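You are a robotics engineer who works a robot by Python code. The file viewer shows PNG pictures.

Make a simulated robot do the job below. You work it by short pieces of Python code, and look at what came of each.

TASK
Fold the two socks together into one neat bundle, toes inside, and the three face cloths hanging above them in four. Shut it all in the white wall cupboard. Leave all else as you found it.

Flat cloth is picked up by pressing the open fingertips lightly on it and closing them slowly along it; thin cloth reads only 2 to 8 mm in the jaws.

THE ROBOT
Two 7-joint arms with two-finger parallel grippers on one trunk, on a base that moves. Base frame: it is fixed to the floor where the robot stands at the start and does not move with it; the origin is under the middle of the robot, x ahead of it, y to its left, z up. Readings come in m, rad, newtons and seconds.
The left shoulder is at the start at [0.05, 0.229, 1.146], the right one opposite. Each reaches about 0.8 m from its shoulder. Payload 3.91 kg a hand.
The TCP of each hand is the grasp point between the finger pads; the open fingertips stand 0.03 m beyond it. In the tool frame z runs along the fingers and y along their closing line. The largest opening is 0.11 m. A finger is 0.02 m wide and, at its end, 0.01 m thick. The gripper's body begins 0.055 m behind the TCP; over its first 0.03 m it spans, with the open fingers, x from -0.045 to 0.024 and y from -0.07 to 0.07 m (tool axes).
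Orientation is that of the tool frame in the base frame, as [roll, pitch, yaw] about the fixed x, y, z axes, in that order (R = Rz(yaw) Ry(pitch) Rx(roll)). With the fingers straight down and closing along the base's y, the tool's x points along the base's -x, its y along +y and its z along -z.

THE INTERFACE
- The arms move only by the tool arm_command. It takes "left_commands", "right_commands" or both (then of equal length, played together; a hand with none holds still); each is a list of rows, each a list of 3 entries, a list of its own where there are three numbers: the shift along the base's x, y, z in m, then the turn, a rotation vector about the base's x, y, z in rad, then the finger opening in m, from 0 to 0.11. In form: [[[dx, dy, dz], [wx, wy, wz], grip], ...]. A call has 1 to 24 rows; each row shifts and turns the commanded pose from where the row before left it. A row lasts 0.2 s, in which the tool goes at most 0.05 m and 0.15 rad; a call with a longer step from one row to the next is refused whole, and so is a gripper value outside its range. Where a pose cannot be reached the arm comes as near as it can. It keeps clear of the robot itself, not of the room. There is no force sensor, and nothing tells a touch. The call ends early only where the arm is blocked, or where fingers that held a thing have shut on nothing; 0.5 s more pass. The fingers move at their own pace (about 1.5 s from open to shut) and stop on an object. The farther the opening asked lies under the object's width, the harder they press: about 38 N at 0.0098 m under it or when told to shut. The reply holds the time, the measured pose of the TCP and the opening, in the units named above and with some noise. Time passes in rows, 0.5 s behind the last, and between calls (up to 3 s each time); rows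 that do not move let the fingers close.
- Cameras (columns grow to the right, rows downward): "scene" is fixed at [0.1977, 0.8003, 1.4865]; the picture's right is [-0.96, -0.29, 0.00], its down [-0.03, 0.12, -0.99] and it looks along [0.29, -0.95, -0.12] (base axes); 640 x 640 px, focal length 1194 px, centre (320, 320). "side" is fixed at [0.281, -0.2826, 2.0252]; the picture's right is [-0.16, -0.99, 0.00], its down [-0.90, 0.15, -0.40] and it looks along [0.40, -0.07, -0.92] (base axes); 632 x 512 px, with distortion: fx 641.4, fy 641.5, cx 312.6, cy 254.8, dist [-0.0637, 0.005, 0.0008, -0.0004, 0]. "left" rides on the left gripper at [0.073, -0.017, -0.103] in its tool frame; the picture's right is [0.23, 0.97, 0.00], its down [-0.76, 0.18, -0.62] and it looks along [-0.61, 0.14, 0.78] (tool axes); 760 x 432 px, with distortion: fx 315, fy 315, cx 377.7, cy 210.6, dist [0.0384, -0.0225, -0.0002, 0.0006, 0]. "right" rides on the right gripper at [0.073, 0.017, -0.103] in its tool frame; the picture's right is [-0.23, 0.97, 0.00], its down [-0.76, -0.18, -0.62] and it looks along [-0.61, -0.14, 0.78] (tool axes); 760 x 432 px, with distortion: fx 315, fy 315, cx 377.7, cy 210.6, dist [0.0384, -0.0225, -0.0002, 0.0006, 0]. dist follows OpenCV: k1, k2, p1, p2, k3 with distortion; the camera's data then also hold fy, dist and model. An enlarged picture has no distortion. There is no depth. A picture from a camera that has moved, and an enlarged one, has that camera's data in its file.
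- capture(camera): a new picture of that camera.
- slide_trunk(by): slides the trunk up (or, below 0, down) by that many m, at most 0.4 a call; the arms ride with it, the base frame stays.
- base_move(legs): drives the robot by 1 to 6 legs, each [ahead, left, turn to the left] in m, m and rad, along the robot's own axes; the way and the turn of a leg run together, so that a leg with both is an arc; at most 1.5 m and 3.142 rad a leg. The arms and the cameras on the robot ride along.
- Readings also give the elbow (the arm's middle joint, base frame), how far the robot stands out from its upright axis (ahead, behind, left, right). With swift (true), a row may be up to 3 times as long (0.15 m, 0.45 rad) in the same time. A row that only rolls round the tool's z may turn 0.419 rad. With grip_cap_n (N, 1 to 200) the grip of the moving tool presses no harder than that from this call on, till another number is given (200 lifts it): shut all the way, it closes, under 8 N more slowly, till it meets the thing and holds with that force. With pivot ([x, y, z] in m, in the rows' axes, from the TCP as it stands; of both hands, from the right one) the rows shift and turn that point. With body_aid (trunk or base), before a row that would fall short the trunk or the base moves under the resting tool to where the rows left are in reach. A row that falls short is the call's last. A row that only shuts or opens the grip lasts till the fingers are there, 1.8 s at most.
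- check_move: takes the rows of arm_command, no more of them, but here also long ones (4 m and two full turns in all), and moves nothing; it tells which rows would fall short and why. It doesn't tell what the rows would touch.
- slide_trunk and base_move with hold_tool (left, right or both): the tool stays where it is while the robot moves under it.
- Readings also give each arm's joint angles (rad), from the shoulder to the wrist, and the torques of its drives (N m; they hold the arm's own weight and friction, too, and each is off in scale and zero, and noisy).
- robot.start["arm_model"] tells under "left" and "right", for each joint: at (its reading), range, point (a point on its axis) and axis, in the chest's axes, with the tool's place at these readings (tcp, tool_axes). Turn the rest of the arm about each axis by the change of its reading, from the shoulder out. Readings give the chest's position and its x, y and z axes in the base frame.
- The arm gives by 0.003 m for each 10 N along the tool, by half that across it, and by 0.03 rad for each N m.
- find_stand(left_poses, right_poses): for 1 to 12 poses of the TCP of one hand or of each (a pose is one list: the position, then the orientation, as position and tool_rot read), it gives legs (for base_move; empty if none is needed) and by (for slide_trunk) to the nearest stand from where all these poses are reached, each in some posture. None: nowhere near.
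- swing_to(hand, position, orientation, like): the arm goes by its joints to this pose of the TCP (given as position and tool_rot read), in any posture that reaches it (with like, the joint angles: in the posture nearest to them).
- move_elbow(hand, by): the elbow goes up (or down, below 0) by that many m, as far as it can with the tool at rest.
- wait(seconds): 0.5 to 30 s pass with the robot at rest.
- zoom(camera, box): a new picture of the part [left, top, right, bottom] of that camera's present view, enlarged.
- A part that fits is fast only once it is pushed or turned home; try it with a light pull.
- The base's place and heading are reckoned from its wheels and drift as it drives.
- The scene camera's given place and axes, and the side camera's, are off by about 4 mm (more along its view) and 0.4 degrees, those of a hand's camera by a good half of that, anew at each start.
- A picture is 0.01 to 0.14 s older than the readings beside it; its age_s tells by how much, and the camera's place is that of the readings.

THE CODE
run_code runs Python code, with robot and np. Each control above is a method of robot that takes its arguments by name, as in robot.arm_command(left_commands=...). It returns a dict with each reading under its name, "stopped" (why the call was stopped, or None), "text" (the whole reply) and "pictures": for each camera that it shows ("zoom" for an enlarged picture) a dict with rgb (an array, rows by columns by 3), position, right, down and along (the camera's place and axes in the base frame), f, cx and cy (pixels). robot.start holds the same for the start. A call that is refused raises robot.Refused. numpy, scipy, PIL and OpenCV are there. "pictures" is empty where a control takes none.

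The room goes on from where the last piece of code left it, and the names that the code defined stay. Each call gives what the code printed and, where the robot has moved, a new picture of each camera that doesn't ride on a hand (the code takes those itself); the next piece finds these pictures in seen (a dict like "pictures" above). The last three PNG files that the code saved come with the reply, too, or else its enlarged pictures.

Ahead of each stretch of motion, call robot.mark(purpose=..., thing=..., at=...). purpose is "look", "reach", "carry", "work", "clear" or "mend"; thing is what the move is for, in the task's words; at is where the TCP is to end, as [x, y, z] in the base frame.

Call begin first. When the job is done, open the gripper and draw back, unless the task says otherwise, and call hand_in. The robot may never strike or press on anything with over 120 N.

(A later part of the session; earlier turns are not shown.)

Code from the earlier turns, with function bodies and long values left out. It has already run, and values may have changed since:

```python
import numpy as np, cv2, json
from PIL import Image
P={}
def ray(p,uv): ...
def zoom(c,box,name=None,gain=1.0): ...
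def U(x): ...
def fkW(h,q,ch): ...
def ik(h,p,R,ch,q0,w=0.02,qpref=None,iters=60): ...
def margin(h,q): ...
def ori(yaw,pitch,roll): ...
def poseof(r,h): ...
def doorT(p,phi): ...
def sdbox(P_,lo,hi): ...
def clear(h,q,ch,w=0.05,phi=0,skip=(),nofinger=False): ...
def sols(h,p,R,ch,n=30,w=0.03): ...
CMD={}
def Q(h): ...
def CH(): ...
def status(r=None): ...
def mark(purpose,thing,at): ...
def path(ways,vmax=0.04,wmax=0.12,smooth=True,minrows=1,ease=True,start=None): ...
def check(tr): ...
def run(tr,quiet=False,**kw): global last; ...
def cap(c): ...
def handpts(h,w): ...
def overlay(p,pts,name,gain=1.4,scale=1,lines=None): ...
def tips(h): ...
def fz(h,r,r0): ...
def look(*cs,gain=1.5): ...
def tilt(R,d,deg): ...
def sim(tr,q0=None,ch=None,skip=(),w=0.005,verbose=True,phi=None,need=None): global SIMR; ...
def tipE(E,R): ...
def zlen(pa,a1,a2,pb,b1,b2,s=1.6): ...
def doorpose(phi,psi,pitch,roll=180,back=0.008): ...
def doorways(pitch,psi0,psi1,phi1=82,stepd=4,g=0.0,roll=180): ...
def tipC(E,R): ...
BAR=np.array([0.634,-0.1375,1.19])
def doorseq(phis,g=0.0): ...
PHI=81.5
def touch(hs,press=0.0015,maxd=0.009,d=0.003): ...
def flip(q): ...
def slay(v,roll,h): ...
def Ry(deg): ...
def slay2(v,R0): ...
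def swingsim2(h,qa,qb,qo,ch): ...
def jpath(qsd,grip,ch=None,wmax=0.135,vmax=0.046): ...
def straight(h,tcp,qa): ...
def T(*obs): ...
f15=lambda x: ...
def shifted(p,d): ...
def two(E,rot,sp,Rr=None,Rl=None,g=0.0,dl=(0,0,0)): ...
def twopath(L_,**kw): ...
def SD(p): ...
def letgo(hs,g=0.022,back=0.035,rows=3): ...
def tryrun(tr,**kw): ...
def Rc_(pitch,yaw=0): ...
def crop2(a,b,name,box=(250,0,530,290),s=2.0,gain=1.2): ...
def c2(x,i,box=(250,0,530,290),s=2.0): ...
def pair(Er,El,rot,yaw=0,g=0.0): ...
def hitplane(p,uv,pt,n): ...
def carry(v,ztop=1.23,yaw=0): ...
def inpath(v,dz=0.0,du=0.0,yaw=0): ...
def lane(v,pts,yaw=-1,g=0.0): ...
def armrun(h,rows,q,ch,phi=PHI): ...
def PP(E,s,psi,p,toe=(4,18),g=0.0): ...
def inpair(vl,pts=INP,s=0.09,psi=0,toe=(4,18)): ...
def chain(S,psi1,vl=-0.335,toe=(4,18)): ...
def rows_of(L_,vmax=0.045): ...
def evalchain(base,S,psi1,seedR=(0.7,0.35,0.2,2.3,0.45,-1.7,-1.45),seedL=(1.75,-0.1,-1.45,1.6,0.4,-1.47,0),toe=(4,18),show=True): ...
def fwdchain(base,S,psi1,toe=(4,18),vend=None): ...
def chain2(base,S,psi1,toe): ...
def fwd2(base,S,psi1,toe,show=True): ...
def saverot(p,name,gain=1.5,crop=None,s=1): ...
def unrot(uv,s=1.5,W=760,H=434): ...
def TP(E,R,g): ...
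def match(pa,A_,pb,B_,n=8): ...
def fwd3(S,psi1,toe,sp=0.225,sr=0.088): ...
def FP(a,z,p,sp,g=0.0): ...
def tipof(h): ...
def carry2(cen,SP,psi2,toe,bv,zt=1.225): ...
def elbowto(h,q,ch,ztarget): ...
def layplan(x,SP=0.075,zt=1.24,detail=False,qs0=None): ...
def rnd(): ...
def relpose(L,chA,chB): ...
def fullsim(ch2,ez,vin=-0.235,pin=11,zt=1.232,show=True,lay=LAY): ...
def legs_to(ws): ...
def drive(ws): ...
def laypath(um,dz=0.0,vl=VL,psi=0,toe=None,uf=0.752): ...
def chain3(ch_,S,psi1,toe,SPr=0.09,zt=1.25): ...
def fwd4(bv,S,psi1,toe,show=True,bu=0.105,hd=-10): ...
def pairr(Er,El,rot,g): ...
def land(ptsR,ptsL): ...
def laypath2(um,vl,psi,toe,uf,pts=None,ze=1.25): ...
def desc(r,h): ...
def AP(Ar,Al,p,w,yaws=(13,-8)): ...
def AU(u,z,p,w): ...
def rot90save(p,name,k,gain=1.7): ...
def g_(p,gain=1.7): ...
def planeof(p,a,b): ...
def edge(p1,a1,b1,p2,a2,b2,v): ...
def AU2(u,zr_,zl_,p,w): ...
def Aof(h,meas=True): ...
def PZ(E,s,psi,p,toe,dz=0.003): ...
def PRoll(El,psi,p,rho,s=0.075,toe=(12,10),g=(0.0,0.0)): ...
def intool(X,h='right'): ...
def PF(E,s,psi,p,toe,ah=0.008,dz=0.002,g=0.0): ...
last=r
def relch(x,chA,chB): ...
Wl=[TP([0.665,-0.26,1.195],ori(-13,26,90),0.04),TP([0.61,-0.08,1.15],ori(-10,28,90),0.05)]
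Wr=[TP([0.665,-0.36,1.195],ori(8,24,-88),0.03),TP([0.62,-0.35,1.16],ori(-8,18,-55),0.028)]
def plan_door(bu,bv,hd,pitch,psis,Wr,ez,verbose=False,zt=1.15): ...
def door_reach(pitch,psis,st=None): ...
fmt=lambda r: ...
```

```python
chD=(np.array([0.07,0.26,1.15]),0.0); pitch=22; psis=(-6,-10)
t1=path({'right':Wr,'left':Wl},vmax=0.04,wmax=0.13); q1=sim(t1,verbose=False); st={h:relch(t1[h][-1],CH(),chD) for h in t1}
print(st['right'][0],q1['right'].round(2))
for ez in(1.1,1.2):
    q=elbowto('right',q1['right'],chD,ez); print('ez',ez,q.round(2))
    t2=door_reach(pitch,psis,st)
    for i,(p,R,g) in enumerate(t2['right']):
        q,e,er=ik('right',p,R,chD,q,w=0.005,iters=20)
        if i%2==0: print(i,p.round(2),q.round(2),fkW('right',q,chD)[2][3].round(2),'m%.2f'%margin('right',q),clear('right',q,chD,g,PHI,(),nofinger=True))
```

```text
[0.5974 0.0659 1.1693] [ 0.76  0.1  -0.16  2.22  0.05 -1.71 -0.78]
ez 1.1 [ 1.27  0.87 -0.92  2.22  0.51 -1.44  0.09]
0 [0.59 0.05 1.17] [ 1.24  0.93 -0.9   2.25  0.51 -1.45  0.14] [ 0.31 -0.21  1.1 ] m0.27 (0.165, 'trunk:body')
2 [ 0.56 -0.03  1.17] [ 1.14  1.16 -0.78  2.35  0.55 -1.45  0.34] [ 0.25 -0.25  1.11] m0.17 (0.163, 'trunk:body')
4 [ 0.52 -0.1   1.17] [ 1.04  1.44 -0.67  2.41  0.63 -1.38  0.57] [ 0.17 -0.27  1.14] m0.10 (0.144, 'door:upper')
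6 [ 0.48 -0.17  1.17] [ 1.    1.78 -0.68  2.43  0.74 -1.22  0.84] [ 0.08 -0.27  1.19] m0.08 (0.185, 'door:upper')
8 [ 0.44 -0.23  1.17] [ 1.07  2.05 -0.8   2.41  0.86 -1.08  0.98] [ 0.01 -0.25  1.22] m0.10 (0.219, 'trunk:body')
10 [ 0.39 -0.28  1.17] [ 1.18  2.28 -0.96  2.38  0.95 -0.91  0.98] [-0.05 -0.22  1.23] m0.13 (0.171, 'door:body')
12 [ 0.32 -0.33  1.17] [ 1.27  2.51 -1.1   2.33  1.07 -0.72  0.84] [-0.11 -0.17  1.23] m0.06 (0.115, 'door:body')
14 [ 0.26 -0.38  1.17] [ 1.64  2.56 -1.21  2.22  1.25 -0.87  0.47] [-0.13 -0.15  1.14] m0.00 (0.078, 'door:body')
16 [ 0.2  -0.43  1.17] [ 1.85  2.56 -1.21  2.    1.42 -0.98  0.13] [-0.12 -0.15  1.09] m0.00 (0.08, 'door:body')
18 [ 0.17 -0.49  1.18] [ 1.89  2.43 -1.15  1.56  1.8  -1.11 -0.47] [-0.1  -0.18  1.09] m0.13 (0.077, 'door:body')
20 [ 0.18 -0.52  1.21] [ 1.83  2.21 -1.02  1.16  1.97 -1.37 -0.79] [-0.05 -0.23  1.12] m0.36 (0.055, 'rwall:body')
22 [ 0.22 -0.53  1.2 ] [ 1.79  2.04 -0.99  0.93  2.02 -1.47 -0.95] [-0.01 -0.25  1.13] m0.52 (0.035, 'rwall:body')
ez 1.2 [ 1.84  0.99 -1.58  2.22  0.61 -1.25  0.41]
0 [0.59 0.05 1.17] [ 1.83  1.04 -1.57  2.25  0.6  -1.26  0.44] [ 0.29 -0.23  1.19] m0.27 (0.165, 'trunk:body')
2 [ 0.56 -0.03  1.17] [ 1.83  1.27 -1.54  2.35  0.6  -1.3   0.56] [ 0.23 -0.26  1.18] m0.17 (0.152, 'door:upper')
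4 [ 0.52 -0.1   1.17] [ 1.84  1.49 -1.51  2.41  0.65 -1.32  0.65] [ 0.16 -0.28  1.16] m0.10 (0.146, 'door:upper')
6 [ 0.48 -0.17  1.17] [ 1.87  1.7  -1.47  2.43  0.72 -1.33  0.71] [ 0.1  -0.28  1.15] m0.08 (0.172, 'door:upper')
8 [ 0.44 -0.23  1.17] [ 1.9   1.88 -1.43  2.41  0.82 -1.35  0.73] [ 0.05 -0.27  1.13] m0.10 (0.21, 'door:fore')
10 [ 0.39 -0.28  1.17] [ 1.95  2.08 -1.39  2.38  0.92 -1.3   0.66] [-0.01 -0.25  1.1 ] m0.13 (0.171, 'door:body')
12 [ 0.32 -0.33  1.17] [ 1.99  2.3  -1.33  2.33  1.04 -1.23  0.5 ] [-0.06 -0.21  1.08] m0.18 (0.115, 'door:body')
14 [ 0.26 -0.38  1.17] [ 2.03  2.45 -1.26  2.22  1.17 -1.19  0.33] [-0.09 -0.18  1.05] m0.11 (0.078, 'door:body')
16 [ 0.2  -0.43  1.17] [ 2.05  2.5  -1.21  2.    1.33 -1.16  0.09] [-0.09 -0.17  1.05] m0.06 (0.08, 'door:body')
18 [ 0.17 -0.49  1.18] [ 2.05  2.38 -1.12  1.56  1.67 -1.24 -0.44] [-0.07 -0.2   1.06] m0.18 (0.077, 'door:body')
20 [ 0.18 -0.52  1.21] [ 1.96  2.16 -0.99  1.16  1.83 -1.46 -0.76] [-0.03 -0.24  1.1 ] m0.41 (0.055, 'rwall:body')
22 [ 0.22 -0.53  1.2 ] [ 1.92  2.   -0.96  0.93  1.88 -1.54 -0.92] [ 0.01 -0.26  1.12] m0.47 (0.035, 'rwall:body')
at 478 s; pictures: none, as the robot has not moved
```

```python
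t1=path({'right':Wr,'left':Wl},vmax=0.04,wmax=0.13); sim(t1,need=0.02)
mark('clear','purple face cloth',t1['right'][-1][0])
run(t1,quiet=True)
look('right',gain=1.8); Rsock=P['right_']
assert U(last['right_elbow'])[2]<1.0
mark('reach','white wall cupboard door',st['right'][0])
drive([(0.07,0.27,0)])
zoom('scene',[100,370,320,590],'z3.png',gain=1.8); zoom('side',[200,160,490,290],'z2.png',gain=2.0)
```

```text
sim right 8 rows err 0.0 margin 0.29 clear (0.024, 'door:fore', 0) dq 0.14 q [ 0.76  0.1  -0.16  2.22  0.05 -1.71 -0.78] elb [ 0.34 -0.36  0.94]
 sim left 8 rows err 0.0 margin 0.33 clear (0.06, 'ctop:body', 0) dq 0.17 q [ 2.21  0.51 -1.82  2.18  0.98 -1.44  0.19] elb [0.44 0.25 1.31]
 arms (0.029, 'body-body', 0)

t 483.0 stopped None chest [0.071 0.259 1.149] -0.004
  left [0.5431 0.3279 1.164 ] cmd-meas [0. 0. 0.] [0. 0. 0.] w 0.0504 q [ 2.22  0.51 -1.84  2.18  0.99 -1.42  0.2 ] elb [0.35 0.62 1.32] tau [9.49, -0.25, 7.89, -3.65, -0.76, -0.1, -0.06]
  right [0.5976 0.0621 1.1701] cmd-meas [0. 0. 0.] [0. 0. 0.] w 0.0292 q [ 0.77  0.08 -0.14  2.21  0.04 -1.72 -0.8 ] elb [0.35 0.01 0.94] tau [11.07, -0.48, 1.13, 3.38, -0.19, 0.74, -0.02]
at 483 s; pictures: scene, side, right1.png, z3.png, z2.png
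```

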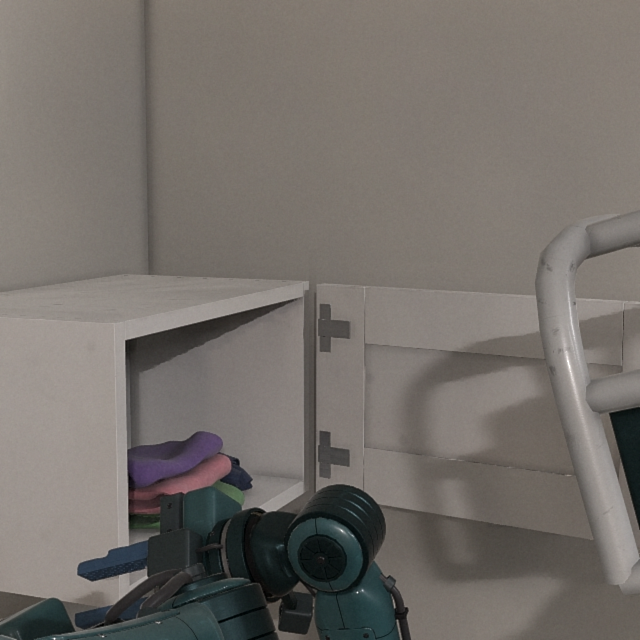

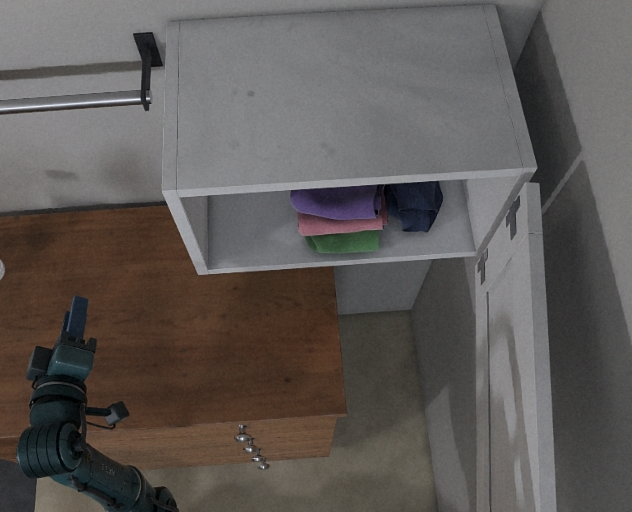

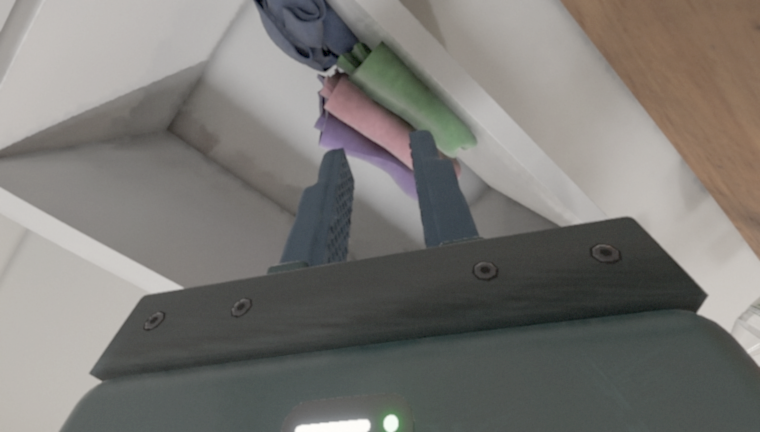

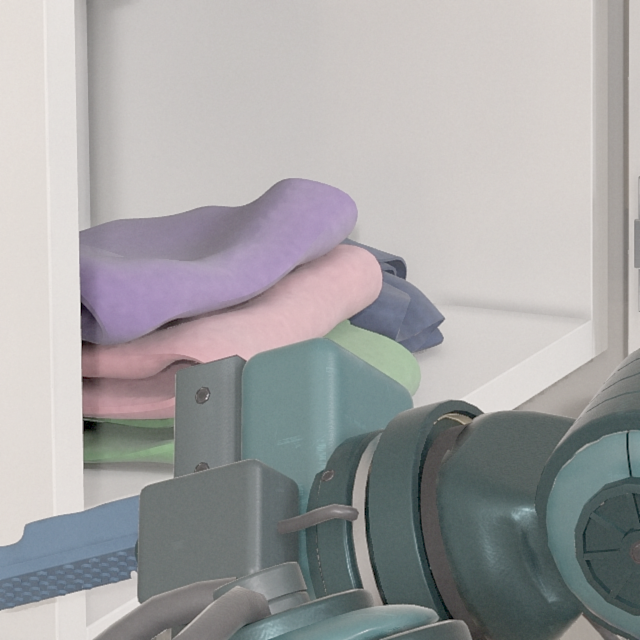

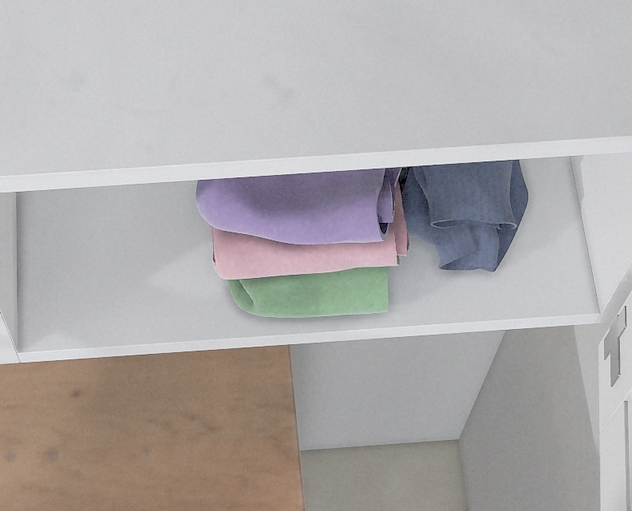

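```python
zoom('side',[370,170,470,250],'z2.png',gain=2.2)
z1=zoom('side',[20,280,160,400]); overlay(SD(z1),tips('right'),'z1.png',gain=1.6)
def door_reach(pitch,psis,st=None,off=np.zeros(3)):
    ph,Rh_=doorpose(81.5,psis[0],pitch,roll=0); ph=ph+off
    way=[(np.array([0.47,-0.24,1.17]),ori(-42,pitch,-20),0.028),(np.array([0.225,-0.425,1.175]),ori(-56,pitch,0),0.028),(np.array([0.172,-0.487,1.19]),ori(-36,pitch,0),0.028),(ph-Rh_[:,2]*0.052,Rh_,0.028),(ph,Rh_,0.028)]
    return way
for ez in(1.17,1.2):
    q=elbowto('right',Q('right'),CH(),ez); t2=path({'right':door_reach(22,(-6,-10))},vmax=0.04,wmax=0.13); q2=sim(t2,q0={'right':q})
    phis=np.linspace(81.5,0,21); t3={'right':[doorpose(f,-10+4*f/81.5,22,roll=0)+(0.0,) for f in phis]}; sim(t3,q0=q2,phi=phis)
```

```text
sim right 26 rows err 0.0 margin 0.02 clear (0.014, 'door:body', 25) dq 0.37 q [ 1.81  2.03 -1.07  0.97  2.04 -1.41 -0.94] elb [-0.   -0.26  1.13]
 arms (0.166, 'body-body', 0)
 sim right 21 rows err 0.0 margin 0.18 clear (0.014, 'door:body', 0) dq 0.22 q [ 1.51  1.29 -1.11  1.94  0.82 -1.12  0.88] elb [ 0.22 -0.26  1.15]
 arms (0.293, 'body-upper', 0)
 sim right 26 rows err 0.0 margin 0.09 clear (0.014, 'door:body', 25) dq 0.31 q [ 1.95  2.   -1.06  0.97  1.9  -1.47 -0.91] elb [ 0.01 -0.26  1.12]
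 arms (0.166, 'body-body', 0)
 sim right 21 rows err 0.0 margin 0.18 clear (0.014, 'door:body', 0) dq 0.22 q [ 1.75  1.31 -1.39  1.94  0.85 -1.07  0.94] elb [ 0.22 -0.26  1.17]
 arms (0.293, 'body-upper', 0)
at 483 s; pictures: z2.png, z1.png
```

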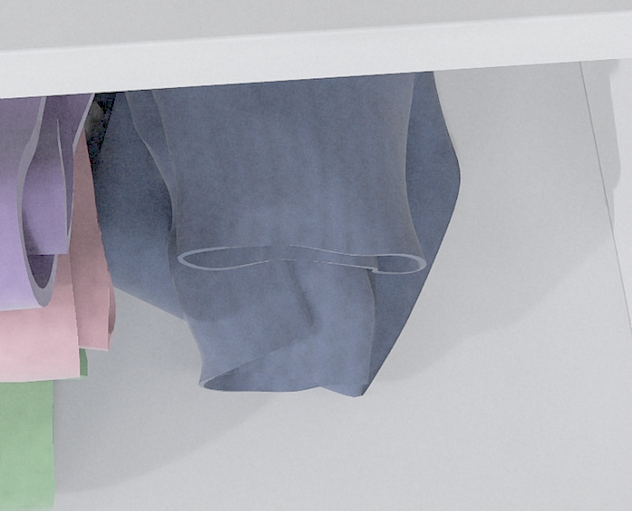

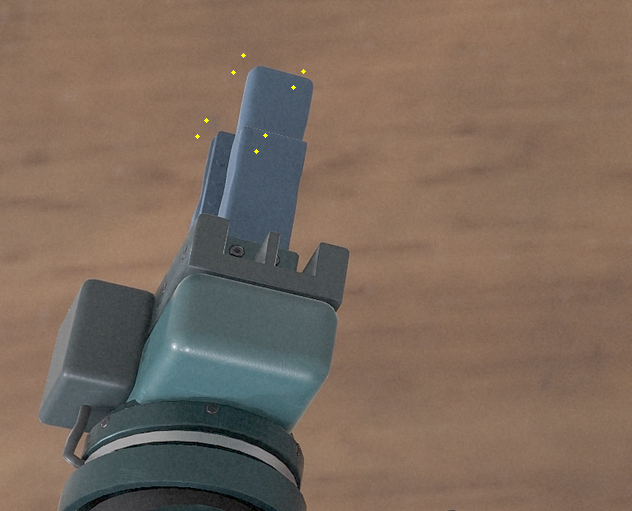

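```python
way=door_reach(22,(-6,-10))
mark('reach','white wall cupboard door',way[-1][0])
r=robot.move_elbow(hand='right',by=float(1.2-U(last['right_elbow'])[2])); last=r; status()
t2=path({'right':way[:3]},vmax=0.042,wmax=0.13); sim(t2,need=0.03); check(t2)
```

```text
t 485.7 stopped None chest [0.071 0.258 1.148] -0.004
  left [0.5431 0.3267 1.1641] cmd-meas [-0.      0.0012 -0.0001] [-0.002 -0.001  0.   ] w 0.0504 q [ 2.22  0.51 -1.83  2.18  0.99 -1.43  0.2 ] elb [0.35 0.62 1.32] tau [9.85, 0.26, 7.9, -3.4, -0.74, -0.13, 0.02]
  right [0.5979 0.0609 1.17  ] cmd-meas [-0.0003  0.0012  0.0001] [ 0.002 -0.002 -0.   ] w 0.0292 q [ 1.83  0.99 -1.57  2.21  0.62 -1.25  0.39] elb [ 0.3  -0.22  1.2 ] tau [9.51, -1.93, 8.74, -1.92, -0.7, 0.08, -0.07]
 sim right 20 rows err 0.0 margin 0.09 clear (0.071, 'door:body', 17) dq 0.29 q [ 2.    2.42 -1.12  1.68  1.57 -1.16 -0.26] elb [-0.09 -0.19  1.06]
 arms (0.165, 'body-body', 0)
every row is in reach
at 486 s; pictures: scene, side
```

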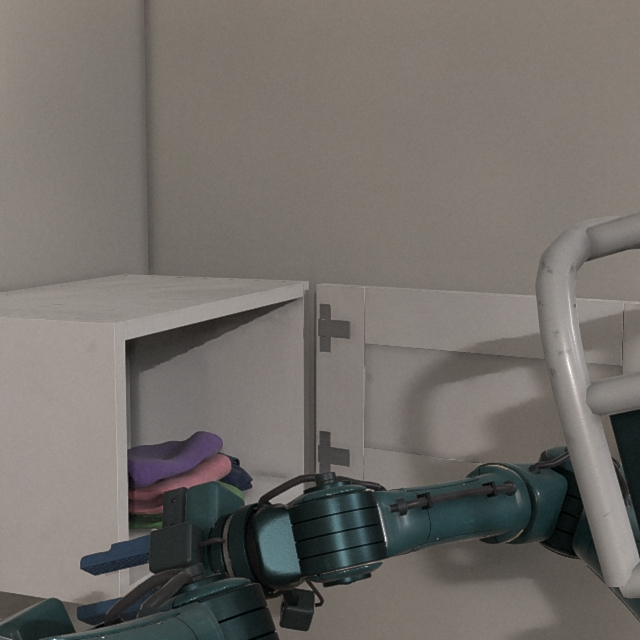

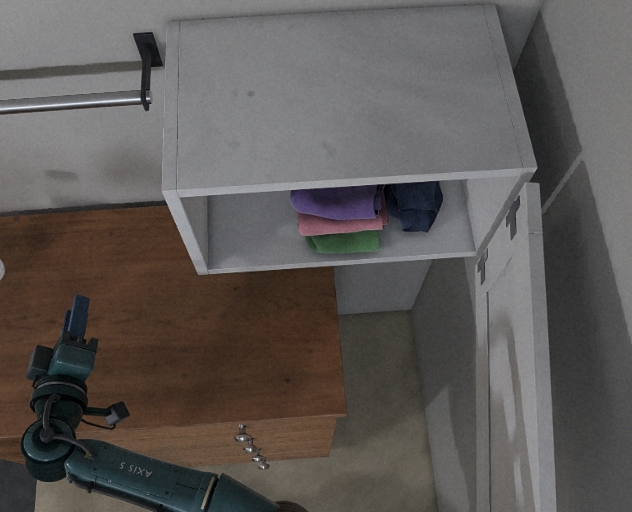

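```python
def fclear(tr,phi=81.5,names=('door','handle')):
    out=[]
    for p,R,g in tr:
        G=handpts('right',g); Pw=G[:,:3]@R.T+p; d=[]
        for n,(lo,hi) in(('door',([0.6745,-0.561,1.087],[0.693,-0.107,1.352])),('handle',([0.63,-0.148,1.125],[0.675,-0.133,1.265]))):
            if n in names: d.append((sdbox(doorT(Pw,-phi),lo,hi)-G[:,3]).min())
        out.append(min(d))
    return np.array(out)
print(fclear(path({'right':way[:4]},vmax=0.02,wmax=0.07)['right']).round(3)[-25:])
ph,Rh_=doorpose(81.5,-6,22,roll=0)
way=[(np.array([0.47,-0.235,1.17]),ori(-42,22,-20),0.028),(np.array([0.215,-0.405,1.175]),ori(-56,22,0),0.028),(np.array([0.155,-0.475,1.195]),ori(-40,22,0),0.028),(ph-Rh_[:,2]*0.07,Rh_,0.028)]
print(fclear(path({'right':way},vmax=0.02,wmax=0.07)['right']).round(3)[-25:])
t2=path({'right':way},vmax=0.042,wmax=0.13); sim(t2)
```

```text
[0.157 0.142 0.128 0.114 0.1   0.086 0.073 0.059 0.046 0.032 0.019 0.01  0.015 0.006 0.011 0.017 0.019 0.019 0.02  0.022 0.022 0.022 0.021 0.019 0.018]
[0.161 0.148 0.135 0.122 0.11  0.097 0.084 0.071 0.057 0.044 0.034 0.031 0.029 0.028 0.035 0.037 0.036 0.036 0.036 0.036 0.036 0.034 0.031 0.027 0.024]
 sim right 25 rows err 0.0 margin 0.04 clear (0.041, 'rwall:body', 24) dq 0.32 q [ 1.82  2.04 -0.82  0.9   1.89 -1.63 -0.93] elb [-0.01 -0.25  1.13]
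 arms (0.165, 'body-body', 0)
at 486 s; pictures: none, as the robot has not moved
```

```python
ks=[i for i,x in enumerate(t2['right']) if x[0][1]<-0.475][0]; print(ks,len(t2['right']))
mark('reach','white wall cupboard door',ph)
run({'right':t2['right'][:ks+1]})
look('right',gain=1.4); Rd1=P['right_']
barpts=[doorT([BAR[0],BAR[1],z],81.5) for z in(1.13,1.16,1.19,1.22,1.26)]+[doorT([u,-0.107,z],81.5) for u in(0.6745,0.693) for z in(1.15,1.2,1.25,1.3)]
overlay(Rd1,barpts,'right1.png',gain=1.4)
```

```text
19 25
t 490.2 stopped None chest [0.071 0.258 1.15 ] -0.004
  left [0.543  0.327  1.1639] cmd-meas [0.0001 0.0009 0.0001] [-0.002 -0.001  0.   ] w 0.0504 q [ 2.22  0.51 -1.83  2.18  0.98 -1.43  0.2 ] elb [0.35 0.62 1.32] tau [9.63, -0.35, 8.4, -3.44, -0.71, -0.12, 0.01]
  right [ 0.1553 -0.4801  1.1975] cmd-meas [-0.0003  0.0001 -0.0005] [-0.003 -0.002 -0.002] w 0.0292 q [ 2.23  2.36 -1.06  1.7   1.39 -1.4  -0.26] elb [-0.05 -0.2   1.03] tau [-5.0, -6.29, 5.0, 3.76, 0.04, 0.79, 0.08]
at 490 s; pictures: scene, side, right1.png
```

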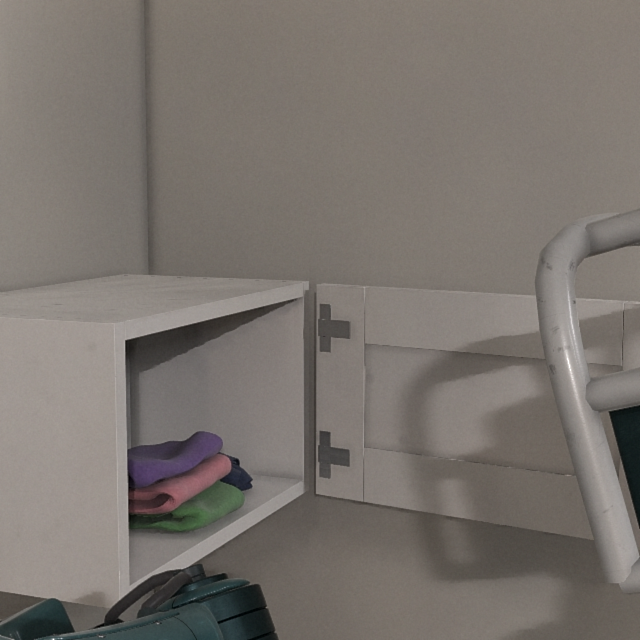

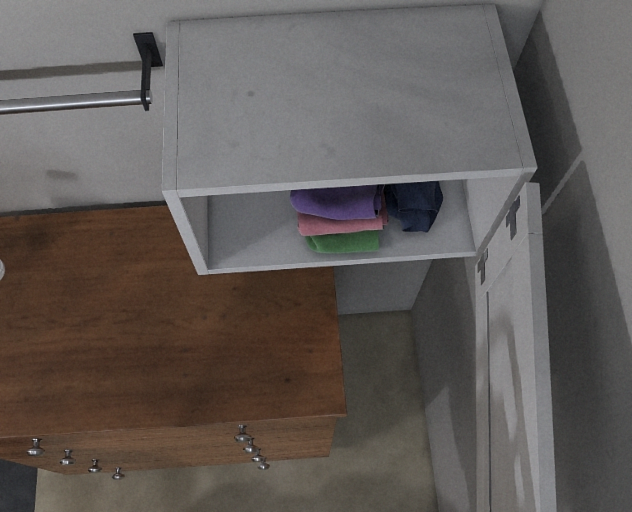

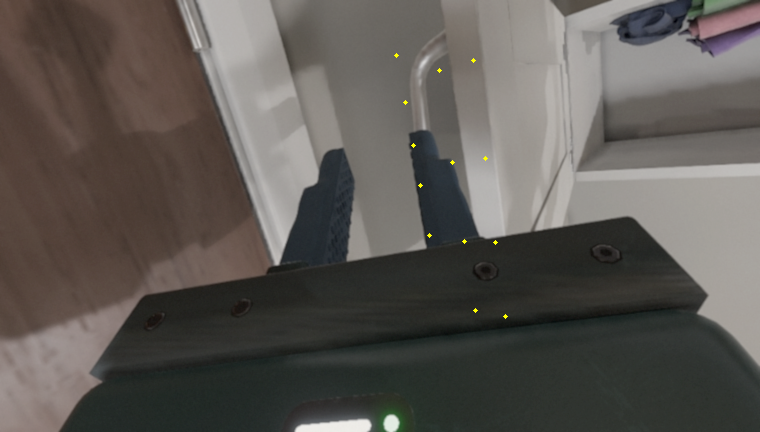

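```python
off=np.array([0.002,0.006,0])
t=path({'right':[(ph+off-Rh_[:,2]*0.065,Rh_,0.028)]},vmax=0.03,wmax=0.13); sim(t,need=0.03); print(fclear(t['right']).round(3))
run(t)
look('right',gain=1.4); Rd2=P['right_']; overlay(Rd2,barpts,'right1.png',gain=1.4)
zoom('right',[290,30,530,166],'z1.png',gain=1.4)
```

```text
sim right 6 rows err 0.0 margin 0.23 clear (0.046, 'rwall:body', 5) dq 0.18 q [ 2.05  1.99 -0.83  0.96  1.69 -1.71 -0.88] elb [ 0.01 -0.26  1.11]
 arms (0.293, 'body-upper', 0)
[0.033 0.027 0.021 0.017 0.015 0.015]
t 491.9 stopped None chest [0.071 0.258 1.15 ] -0.004
  left [0.543  0.3269 1.164 ] cmd-meas [0.0001 0.001  0.    ] [-0.003  0.     0.   ] w 0.0504 q [ 2.22  0.51 -1.83  2.18  0.98 -1.43  0.2 ] elb [0.35 0.62 1.32] tau [9.4, -0.19, 8.36, -3.48, -0.68, -0.12, -0.01]
  right [ 0.1872 -0.5208  1.2175] cmd-meas [-0.0001  0.0003 -0.0002] [-0.003 -0.003 -0.   ] w 0.0292 q [ 2.04  1.98 -0.83  0.96  1.69 -1.71 -0.88] elb [ 0.01 -0.26  1.11] tau [-2.69, -5.86, 2.87, 5.7, 0.43, 0.52, 0.06]
at 492 s; pictures: scene, side, right1.png, z1.png
```

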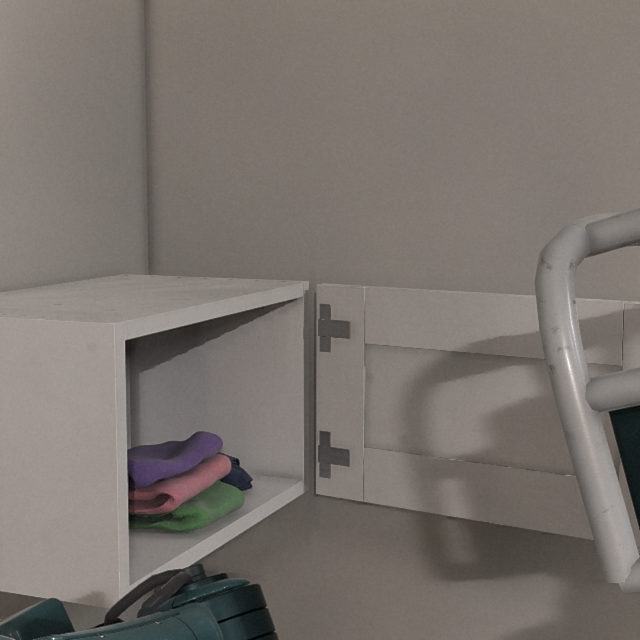

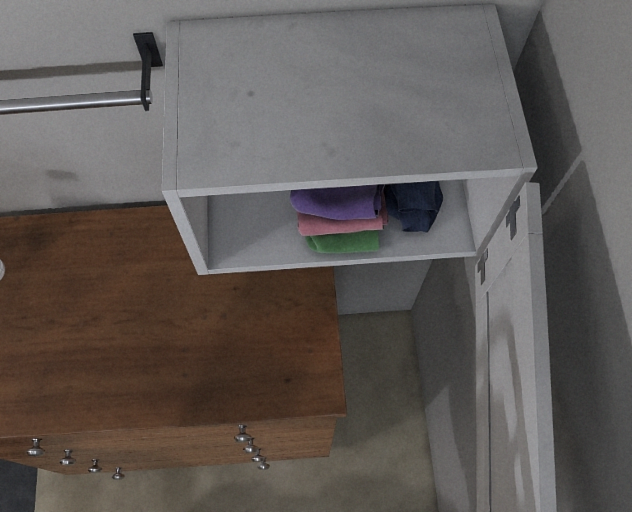

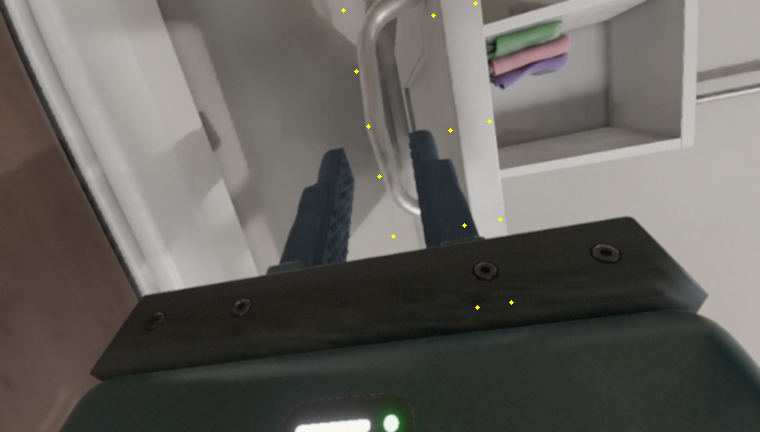

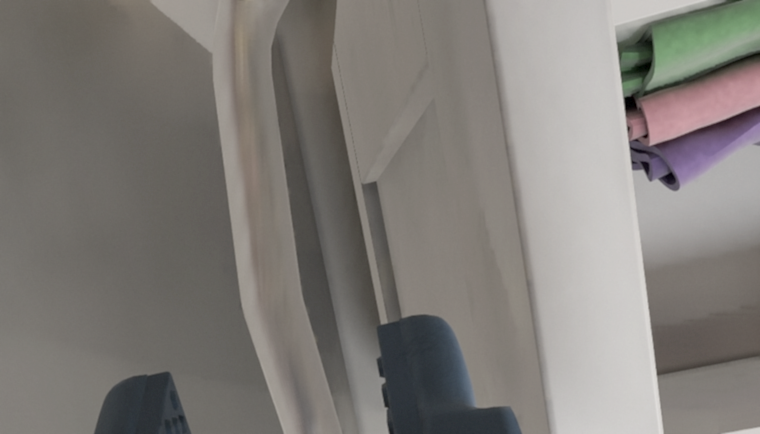

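```python
def vline(p1,uv1,p2,uv2):
    o1,v1=ray(p1,uv1); o2,v2=ray(p2,uv2); o1,v1,o2,v2=[U(x) for x in(o1,v1,o2,v2)]
    t=np.linalg.solve(np.array([v1[:2],-v2[:2]]).T,(o2-o1)[:2]); return (o1+t[0]*v1).round(4),(o2+t[1]*v2).round(4)
print(vline(Rd1,(419,105),Rd2,(369.5,80)),vline(Rd1,(422,128),Rd2,(373,110)),'model',doorT(BAR,81.5).round(4))
print('door edge outer',vline(Rd1,(461,160),Rd2,(457,130)),doorT([0.6745,-0.107,1.2],81.5).round(4))
```

```text
(array([ 0.2622, -0.5293,  1.164 ]), array([ 0.2622, -0.5293,  1.1649])) (array([ 0.2639, -0.5313,  1.18  ]), array([ 0.2639, -0.5313,  1.1815])) model [ 0.2523 -0.5336  1.19  ]
door edge outer (array([ 0.232 , -0.4855,  1.1999]), array([ 0.232 , -0.4855,  1.2011])) [ 0.2282 -0.489   1.2   ]
at 492 s; pictures: none, as the robot has not moved
```

```python
off=np.array([0.005,0.004,0])
t=path({'right':[(ph+off,Rh_,0.028)]},vmax=0.025,wmax=0.13); sim(t); print(fclear([(p-off,R,g) for p,R,g in t['right']]).round(3))
t['right']+=[(ph+off,Rh_,0.0)]
mark('reach','white wall cupboard door',ph+off)
run(t,grip_cap_n=35)
look('right',gain=1.4)
```

```text
sim right 4 rows err 0.0 margin 0.32 clear (0.01, 'door:body', 3) dq 0.09 q [ 2.17  1.97 -1.1   1.01  1.74 -1.54 -0.86] elb [ 0.03 -0.26  1.1 ]
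 arms (0.293, 'body-upper', 0)
[ 0.017  0.005 -0.011 -0.011]
t 493.8 stopped None chest [0.071 0.258 1.15 ] -0.004
  left [0.543  0.3268 1.164 ] cmd-meas [0.0001 0.0011 0.    ] [-0.003  0.     0.   ] w 0.0504 q [ 2.22  0.51 -1.83  2.18  0.98 -1.43  0.2 ] elb [0.35 0.62 1.32] tau [9.57, 0.35, 8.05, -3.15, -0.77, -0.15, -0.01]
  right [ 0.2503 -0.5283  1.1925] cmd-meas [-0.0003 -0.0004  0.0005] [-0.004 -0.001  0.002] w 0.0119 q [ 2.18  1.97 -1.11  1.01  1.73 -1.54 -0.86] elb [ 0.03 -0.26  1.1 ] tau [-2.06, -7.8, 4.72, 4.93, 0.45, 0.45, -0.05]
at 494 s; pictures: scene, side, right1.png
```

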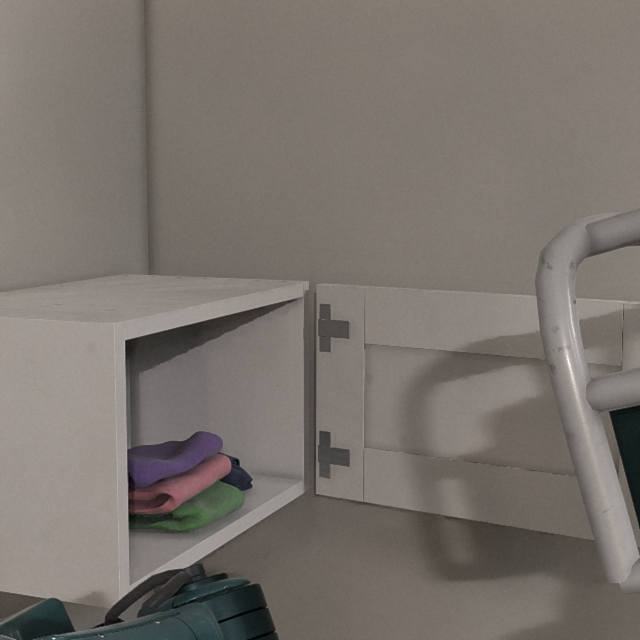

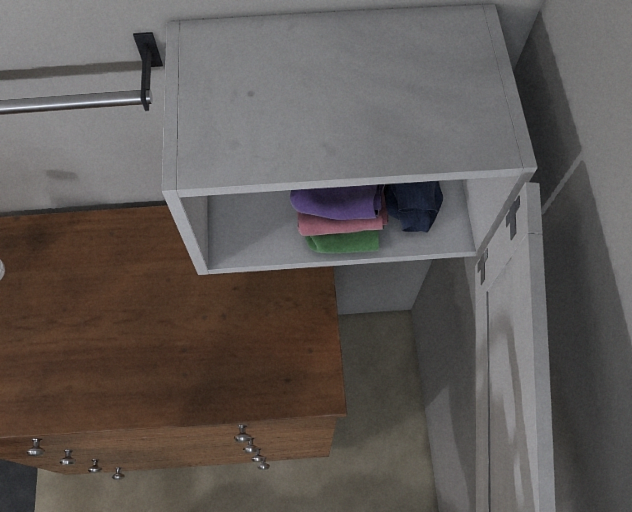

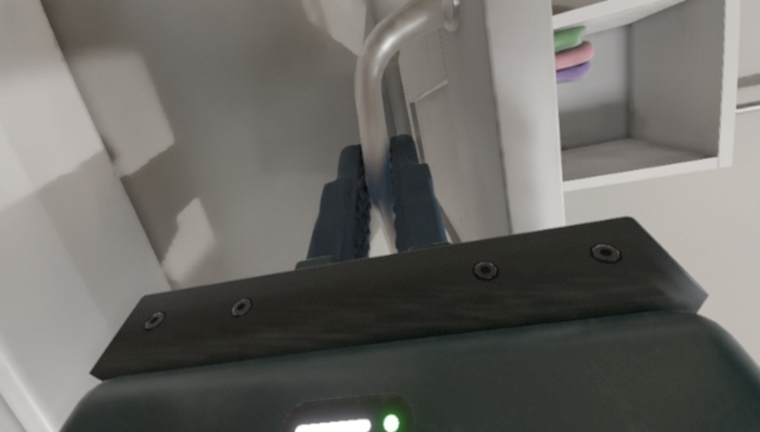

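```python
def dp(f,g=0.0):
    p,R=doorpose(f,-10+4*f/81.5,22,roll=0); o=np.array([0.003+0.002*f/81.5,0.004,0]); return (p+o,R,g)
wts=np.r_[0.4,0.8,np.ones(17),0.8,0.5]; phis=81.5-(81.5-3)*np.cumsum(wts)/wts.sum()
t3={'right':[dp(f) for f in phis]}; sim(t3,phi=phis,need=0.005)
mark('work','white wall cupboard door',dp(0)[0])
run(t3,grip_cap_n=35)
look('right',gain=1.4)
```

```text
sim right 21 rows err 0.0 margin 0.17 clear (0.011, 'door:body', 0) dq 0.17 q [ 2.    1.36 -1.66  2.01  0.87 -1.05  0.99] elb [ 0.2  -0.27  1.18]
 arms (0.293, 'body-upper', 0)
t 498.4 stopped None chest [0.072 0.258 1.15 ] -0.004
  left [0.5447 0.3266 1.1631] cmd-meas [-0.0015  0.0014  0.0009] [-0.002 -0.002  0.   ] w 0.0504 q [ 2.22  0.51 -1.83  2.18  0.98 -1.43  0.2 ] elb [0.35 0.62 1.31] tau [9.28, 0.49, 8.14, -3.37, -0.71, -0.12, -0.01]
  right [ 0.6132 -0.1332  1.1898] cmd-meas [-0.0053 -0.0016  0.0032] [ 0.004 -0.005 -0.004] w 0.0113 q [ 1.97  1.35 -1.63  2.    0.86 -1.05  0.99] elb [ 0.2  -0.27  1.18] tau [11.92, -2.1, 14.61, -1.61, -1.25, 0.85, 0.23]
at 498 s; pictures: scene, side, right1.png
```

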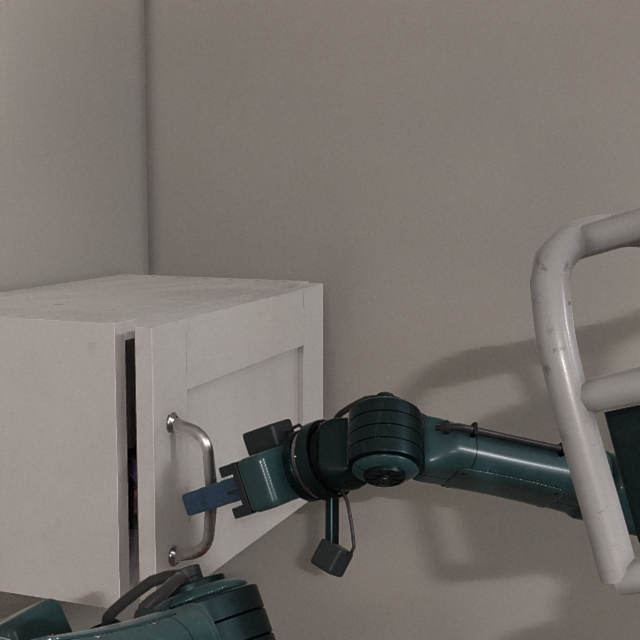

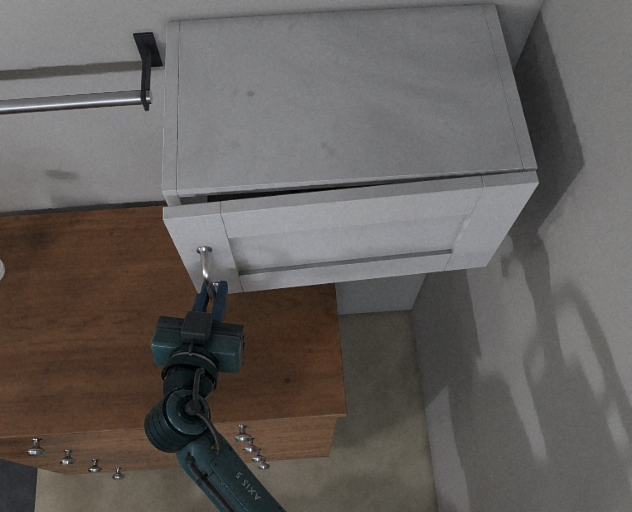

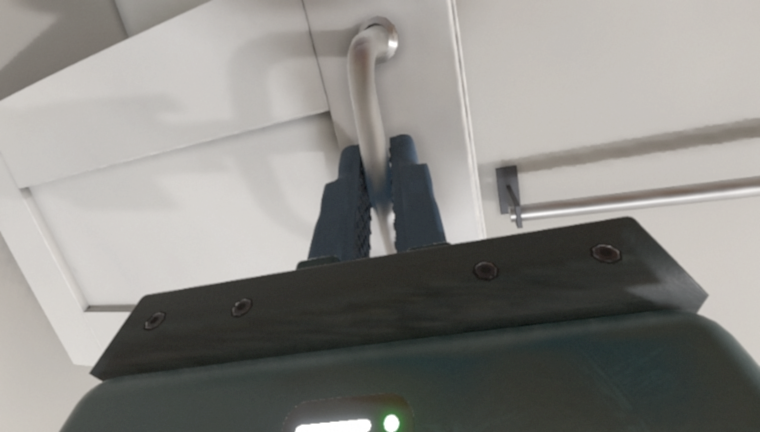

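```python
t4={'right':[dp(f) for f in(1.8,0.7,-0.2)]}
run(t4,grip_cap_n=35)
zoom('side',[150,160,290,270],'z1.png',gain=1.2); zoom('scene',[80,300,240,460],'z2.png',gain=1.2)
Image.fromarray(np.hstack([P['side']['rgb'][150:300,140:560],seen['side']['rgb'][150:300,140:560]]) if 'side' in seen else P['side']['rgb']).save('z3.png')
```

```text
t 499.3 stopped None chest [0.07  0.258 1.15 ] -0.005
  left [0.5421 0.3262 1.1642] cmd-meas [ 0.0011  0.0017 -0.0002] [-0.002  0.001 -0.   ] w 0.0504 q [ 2.22  0.51 -1.83  2.18  0.98 -1.43  0.21] elb [0.35 0.62 1.32] tau [9.84, -0.06, 8.29, -3.17, -0.61, -0.16, -0.09]
  right [ 0.629  -0.1315  1.19  ] cmd-meas [ 0.0022 -0.0006  0.003 ] [ 0.005 -0.005  0.002] w 0.0113 q [ 1.99  1.29 -1.69  1.94  0.84 -1.03  1.01] elb [ 0.21 -0.26  1.19] tau [13.78, -3.67, 16.74, -4.49, -2.2, 1.78, 0.22]
at 499 s; pictures: scene, side, z1.png, z2.png, z3.png
```

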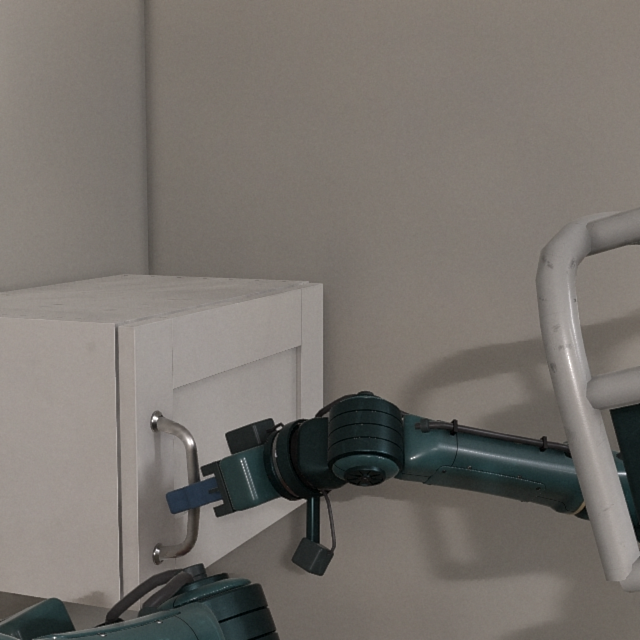

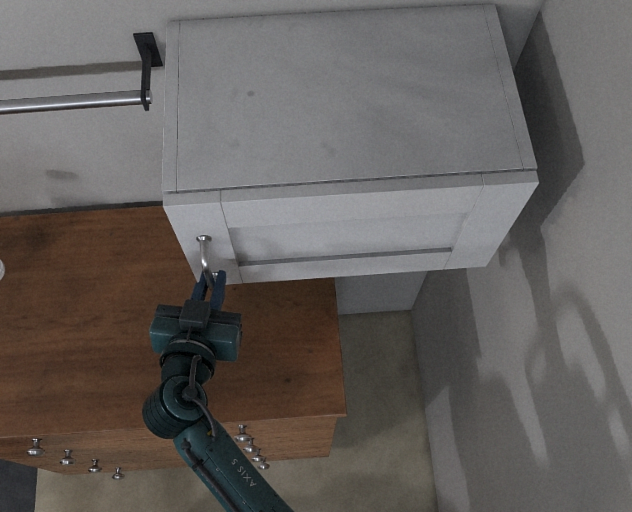

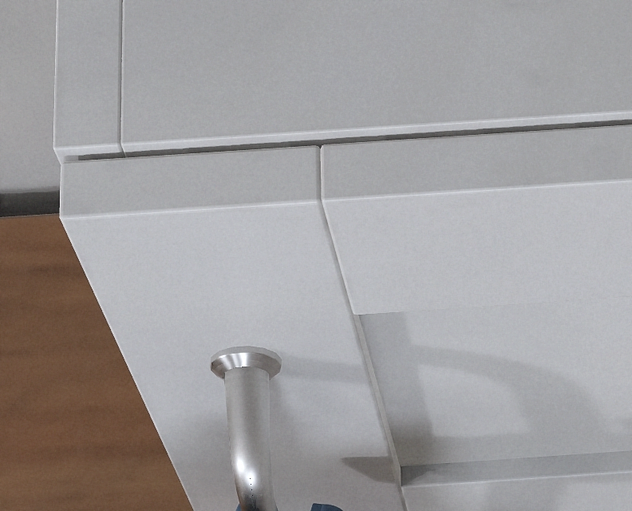

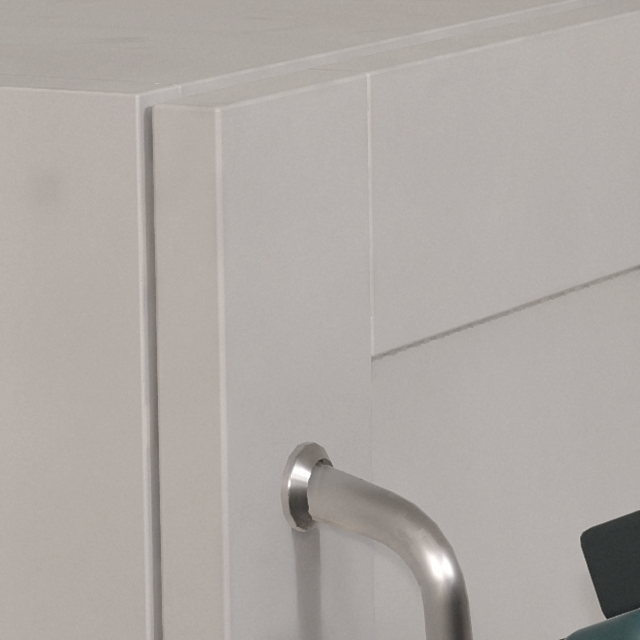

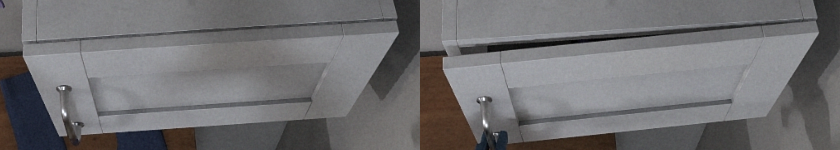

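```python
p,R=poseof(last,'right')[0],CMD['right'][1]; back=-R[:,2]*[1,1,0]; back/=np.linalg.norm(back)
t5={'right':[(p,R,0.022),(p,R,0.036)]}
st={'right':t5['right'][-1]}
t5['right']+=path({'right':[(p+back*0.05,R,0.048),(p+back*0.11+[0,-0.01,-0.03],ori(-12,26,0),0.07)]},vmax=0.035,start=st)['right']
sim(t5,phi=0,need=0.02)
mark('clear','white wall cupboard door',t5['right'][-1][0])
run(t5)
a=cap('side'); b=cap('scene')
Image.fromarray(np.hstack([P['side']['rgb'],a['rgb']])).save('z1.png')
Image.fromarray(np.hstack([P['scene']['rgb'],b['rgb']])).save('z2.png')
A=cv2.resize(P['side']['rgb'][170:300,150:330],None,fx=3.4,fy=3.4,interpolation=cv2.INTER_CUBIC); Bq=cv2.resize(a['rgb'][170:300,150:330],None,fx=3.4,fy=3.4,interpolation=cv2.INTER_CUBIC)
Image.fromarray(np.hstack([A,Bq])).save('z3.png')
```

```text
sim right 7 rows err 0.0 margin 0.18 clear (0.037, 'handle:body', 0) dq 0.11 q [ 2.03  1.56 -1.66  2.33  0.89 -1.22  1.06] elb [ 0.14 -0.28  1.16]
 arms (0.293, 'body-upper', 0)
t 501.5 stopped None chest [0.071 0.259 1.15 ] -0.004
  left [0.5432 0.3268 1.164 ] cmd-meas [-0.0001  0.0011  0.    ] [-0.003 -0.002  0.   ] w 0.0504 q [ 2.22  0.51 -1.83  2.18  0.98 -1.43  0.21] elb [0.35 0.62 1.32] tau [9.65, -0.01, 7.94, -3.43, -0.73, -0.14, -0.05]
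  right [ 0.5209 -0.1223  1.16  ] cmd-meas [-0.0003 -0.0001  0.    ] [-0.003 -0.001 -0.001] w 0.0701 q [ 1.99  1.56 -1.61  2.33  0.9  -1.22  1.06] elb [ 0.14 -0.28  1.16] tau [5.89, -3.57, 7.92, -1.7, -0.58, 0.28, -0.05]
at 501 s; pictures: scene, side, z1.png, z2.png, z3.png
```

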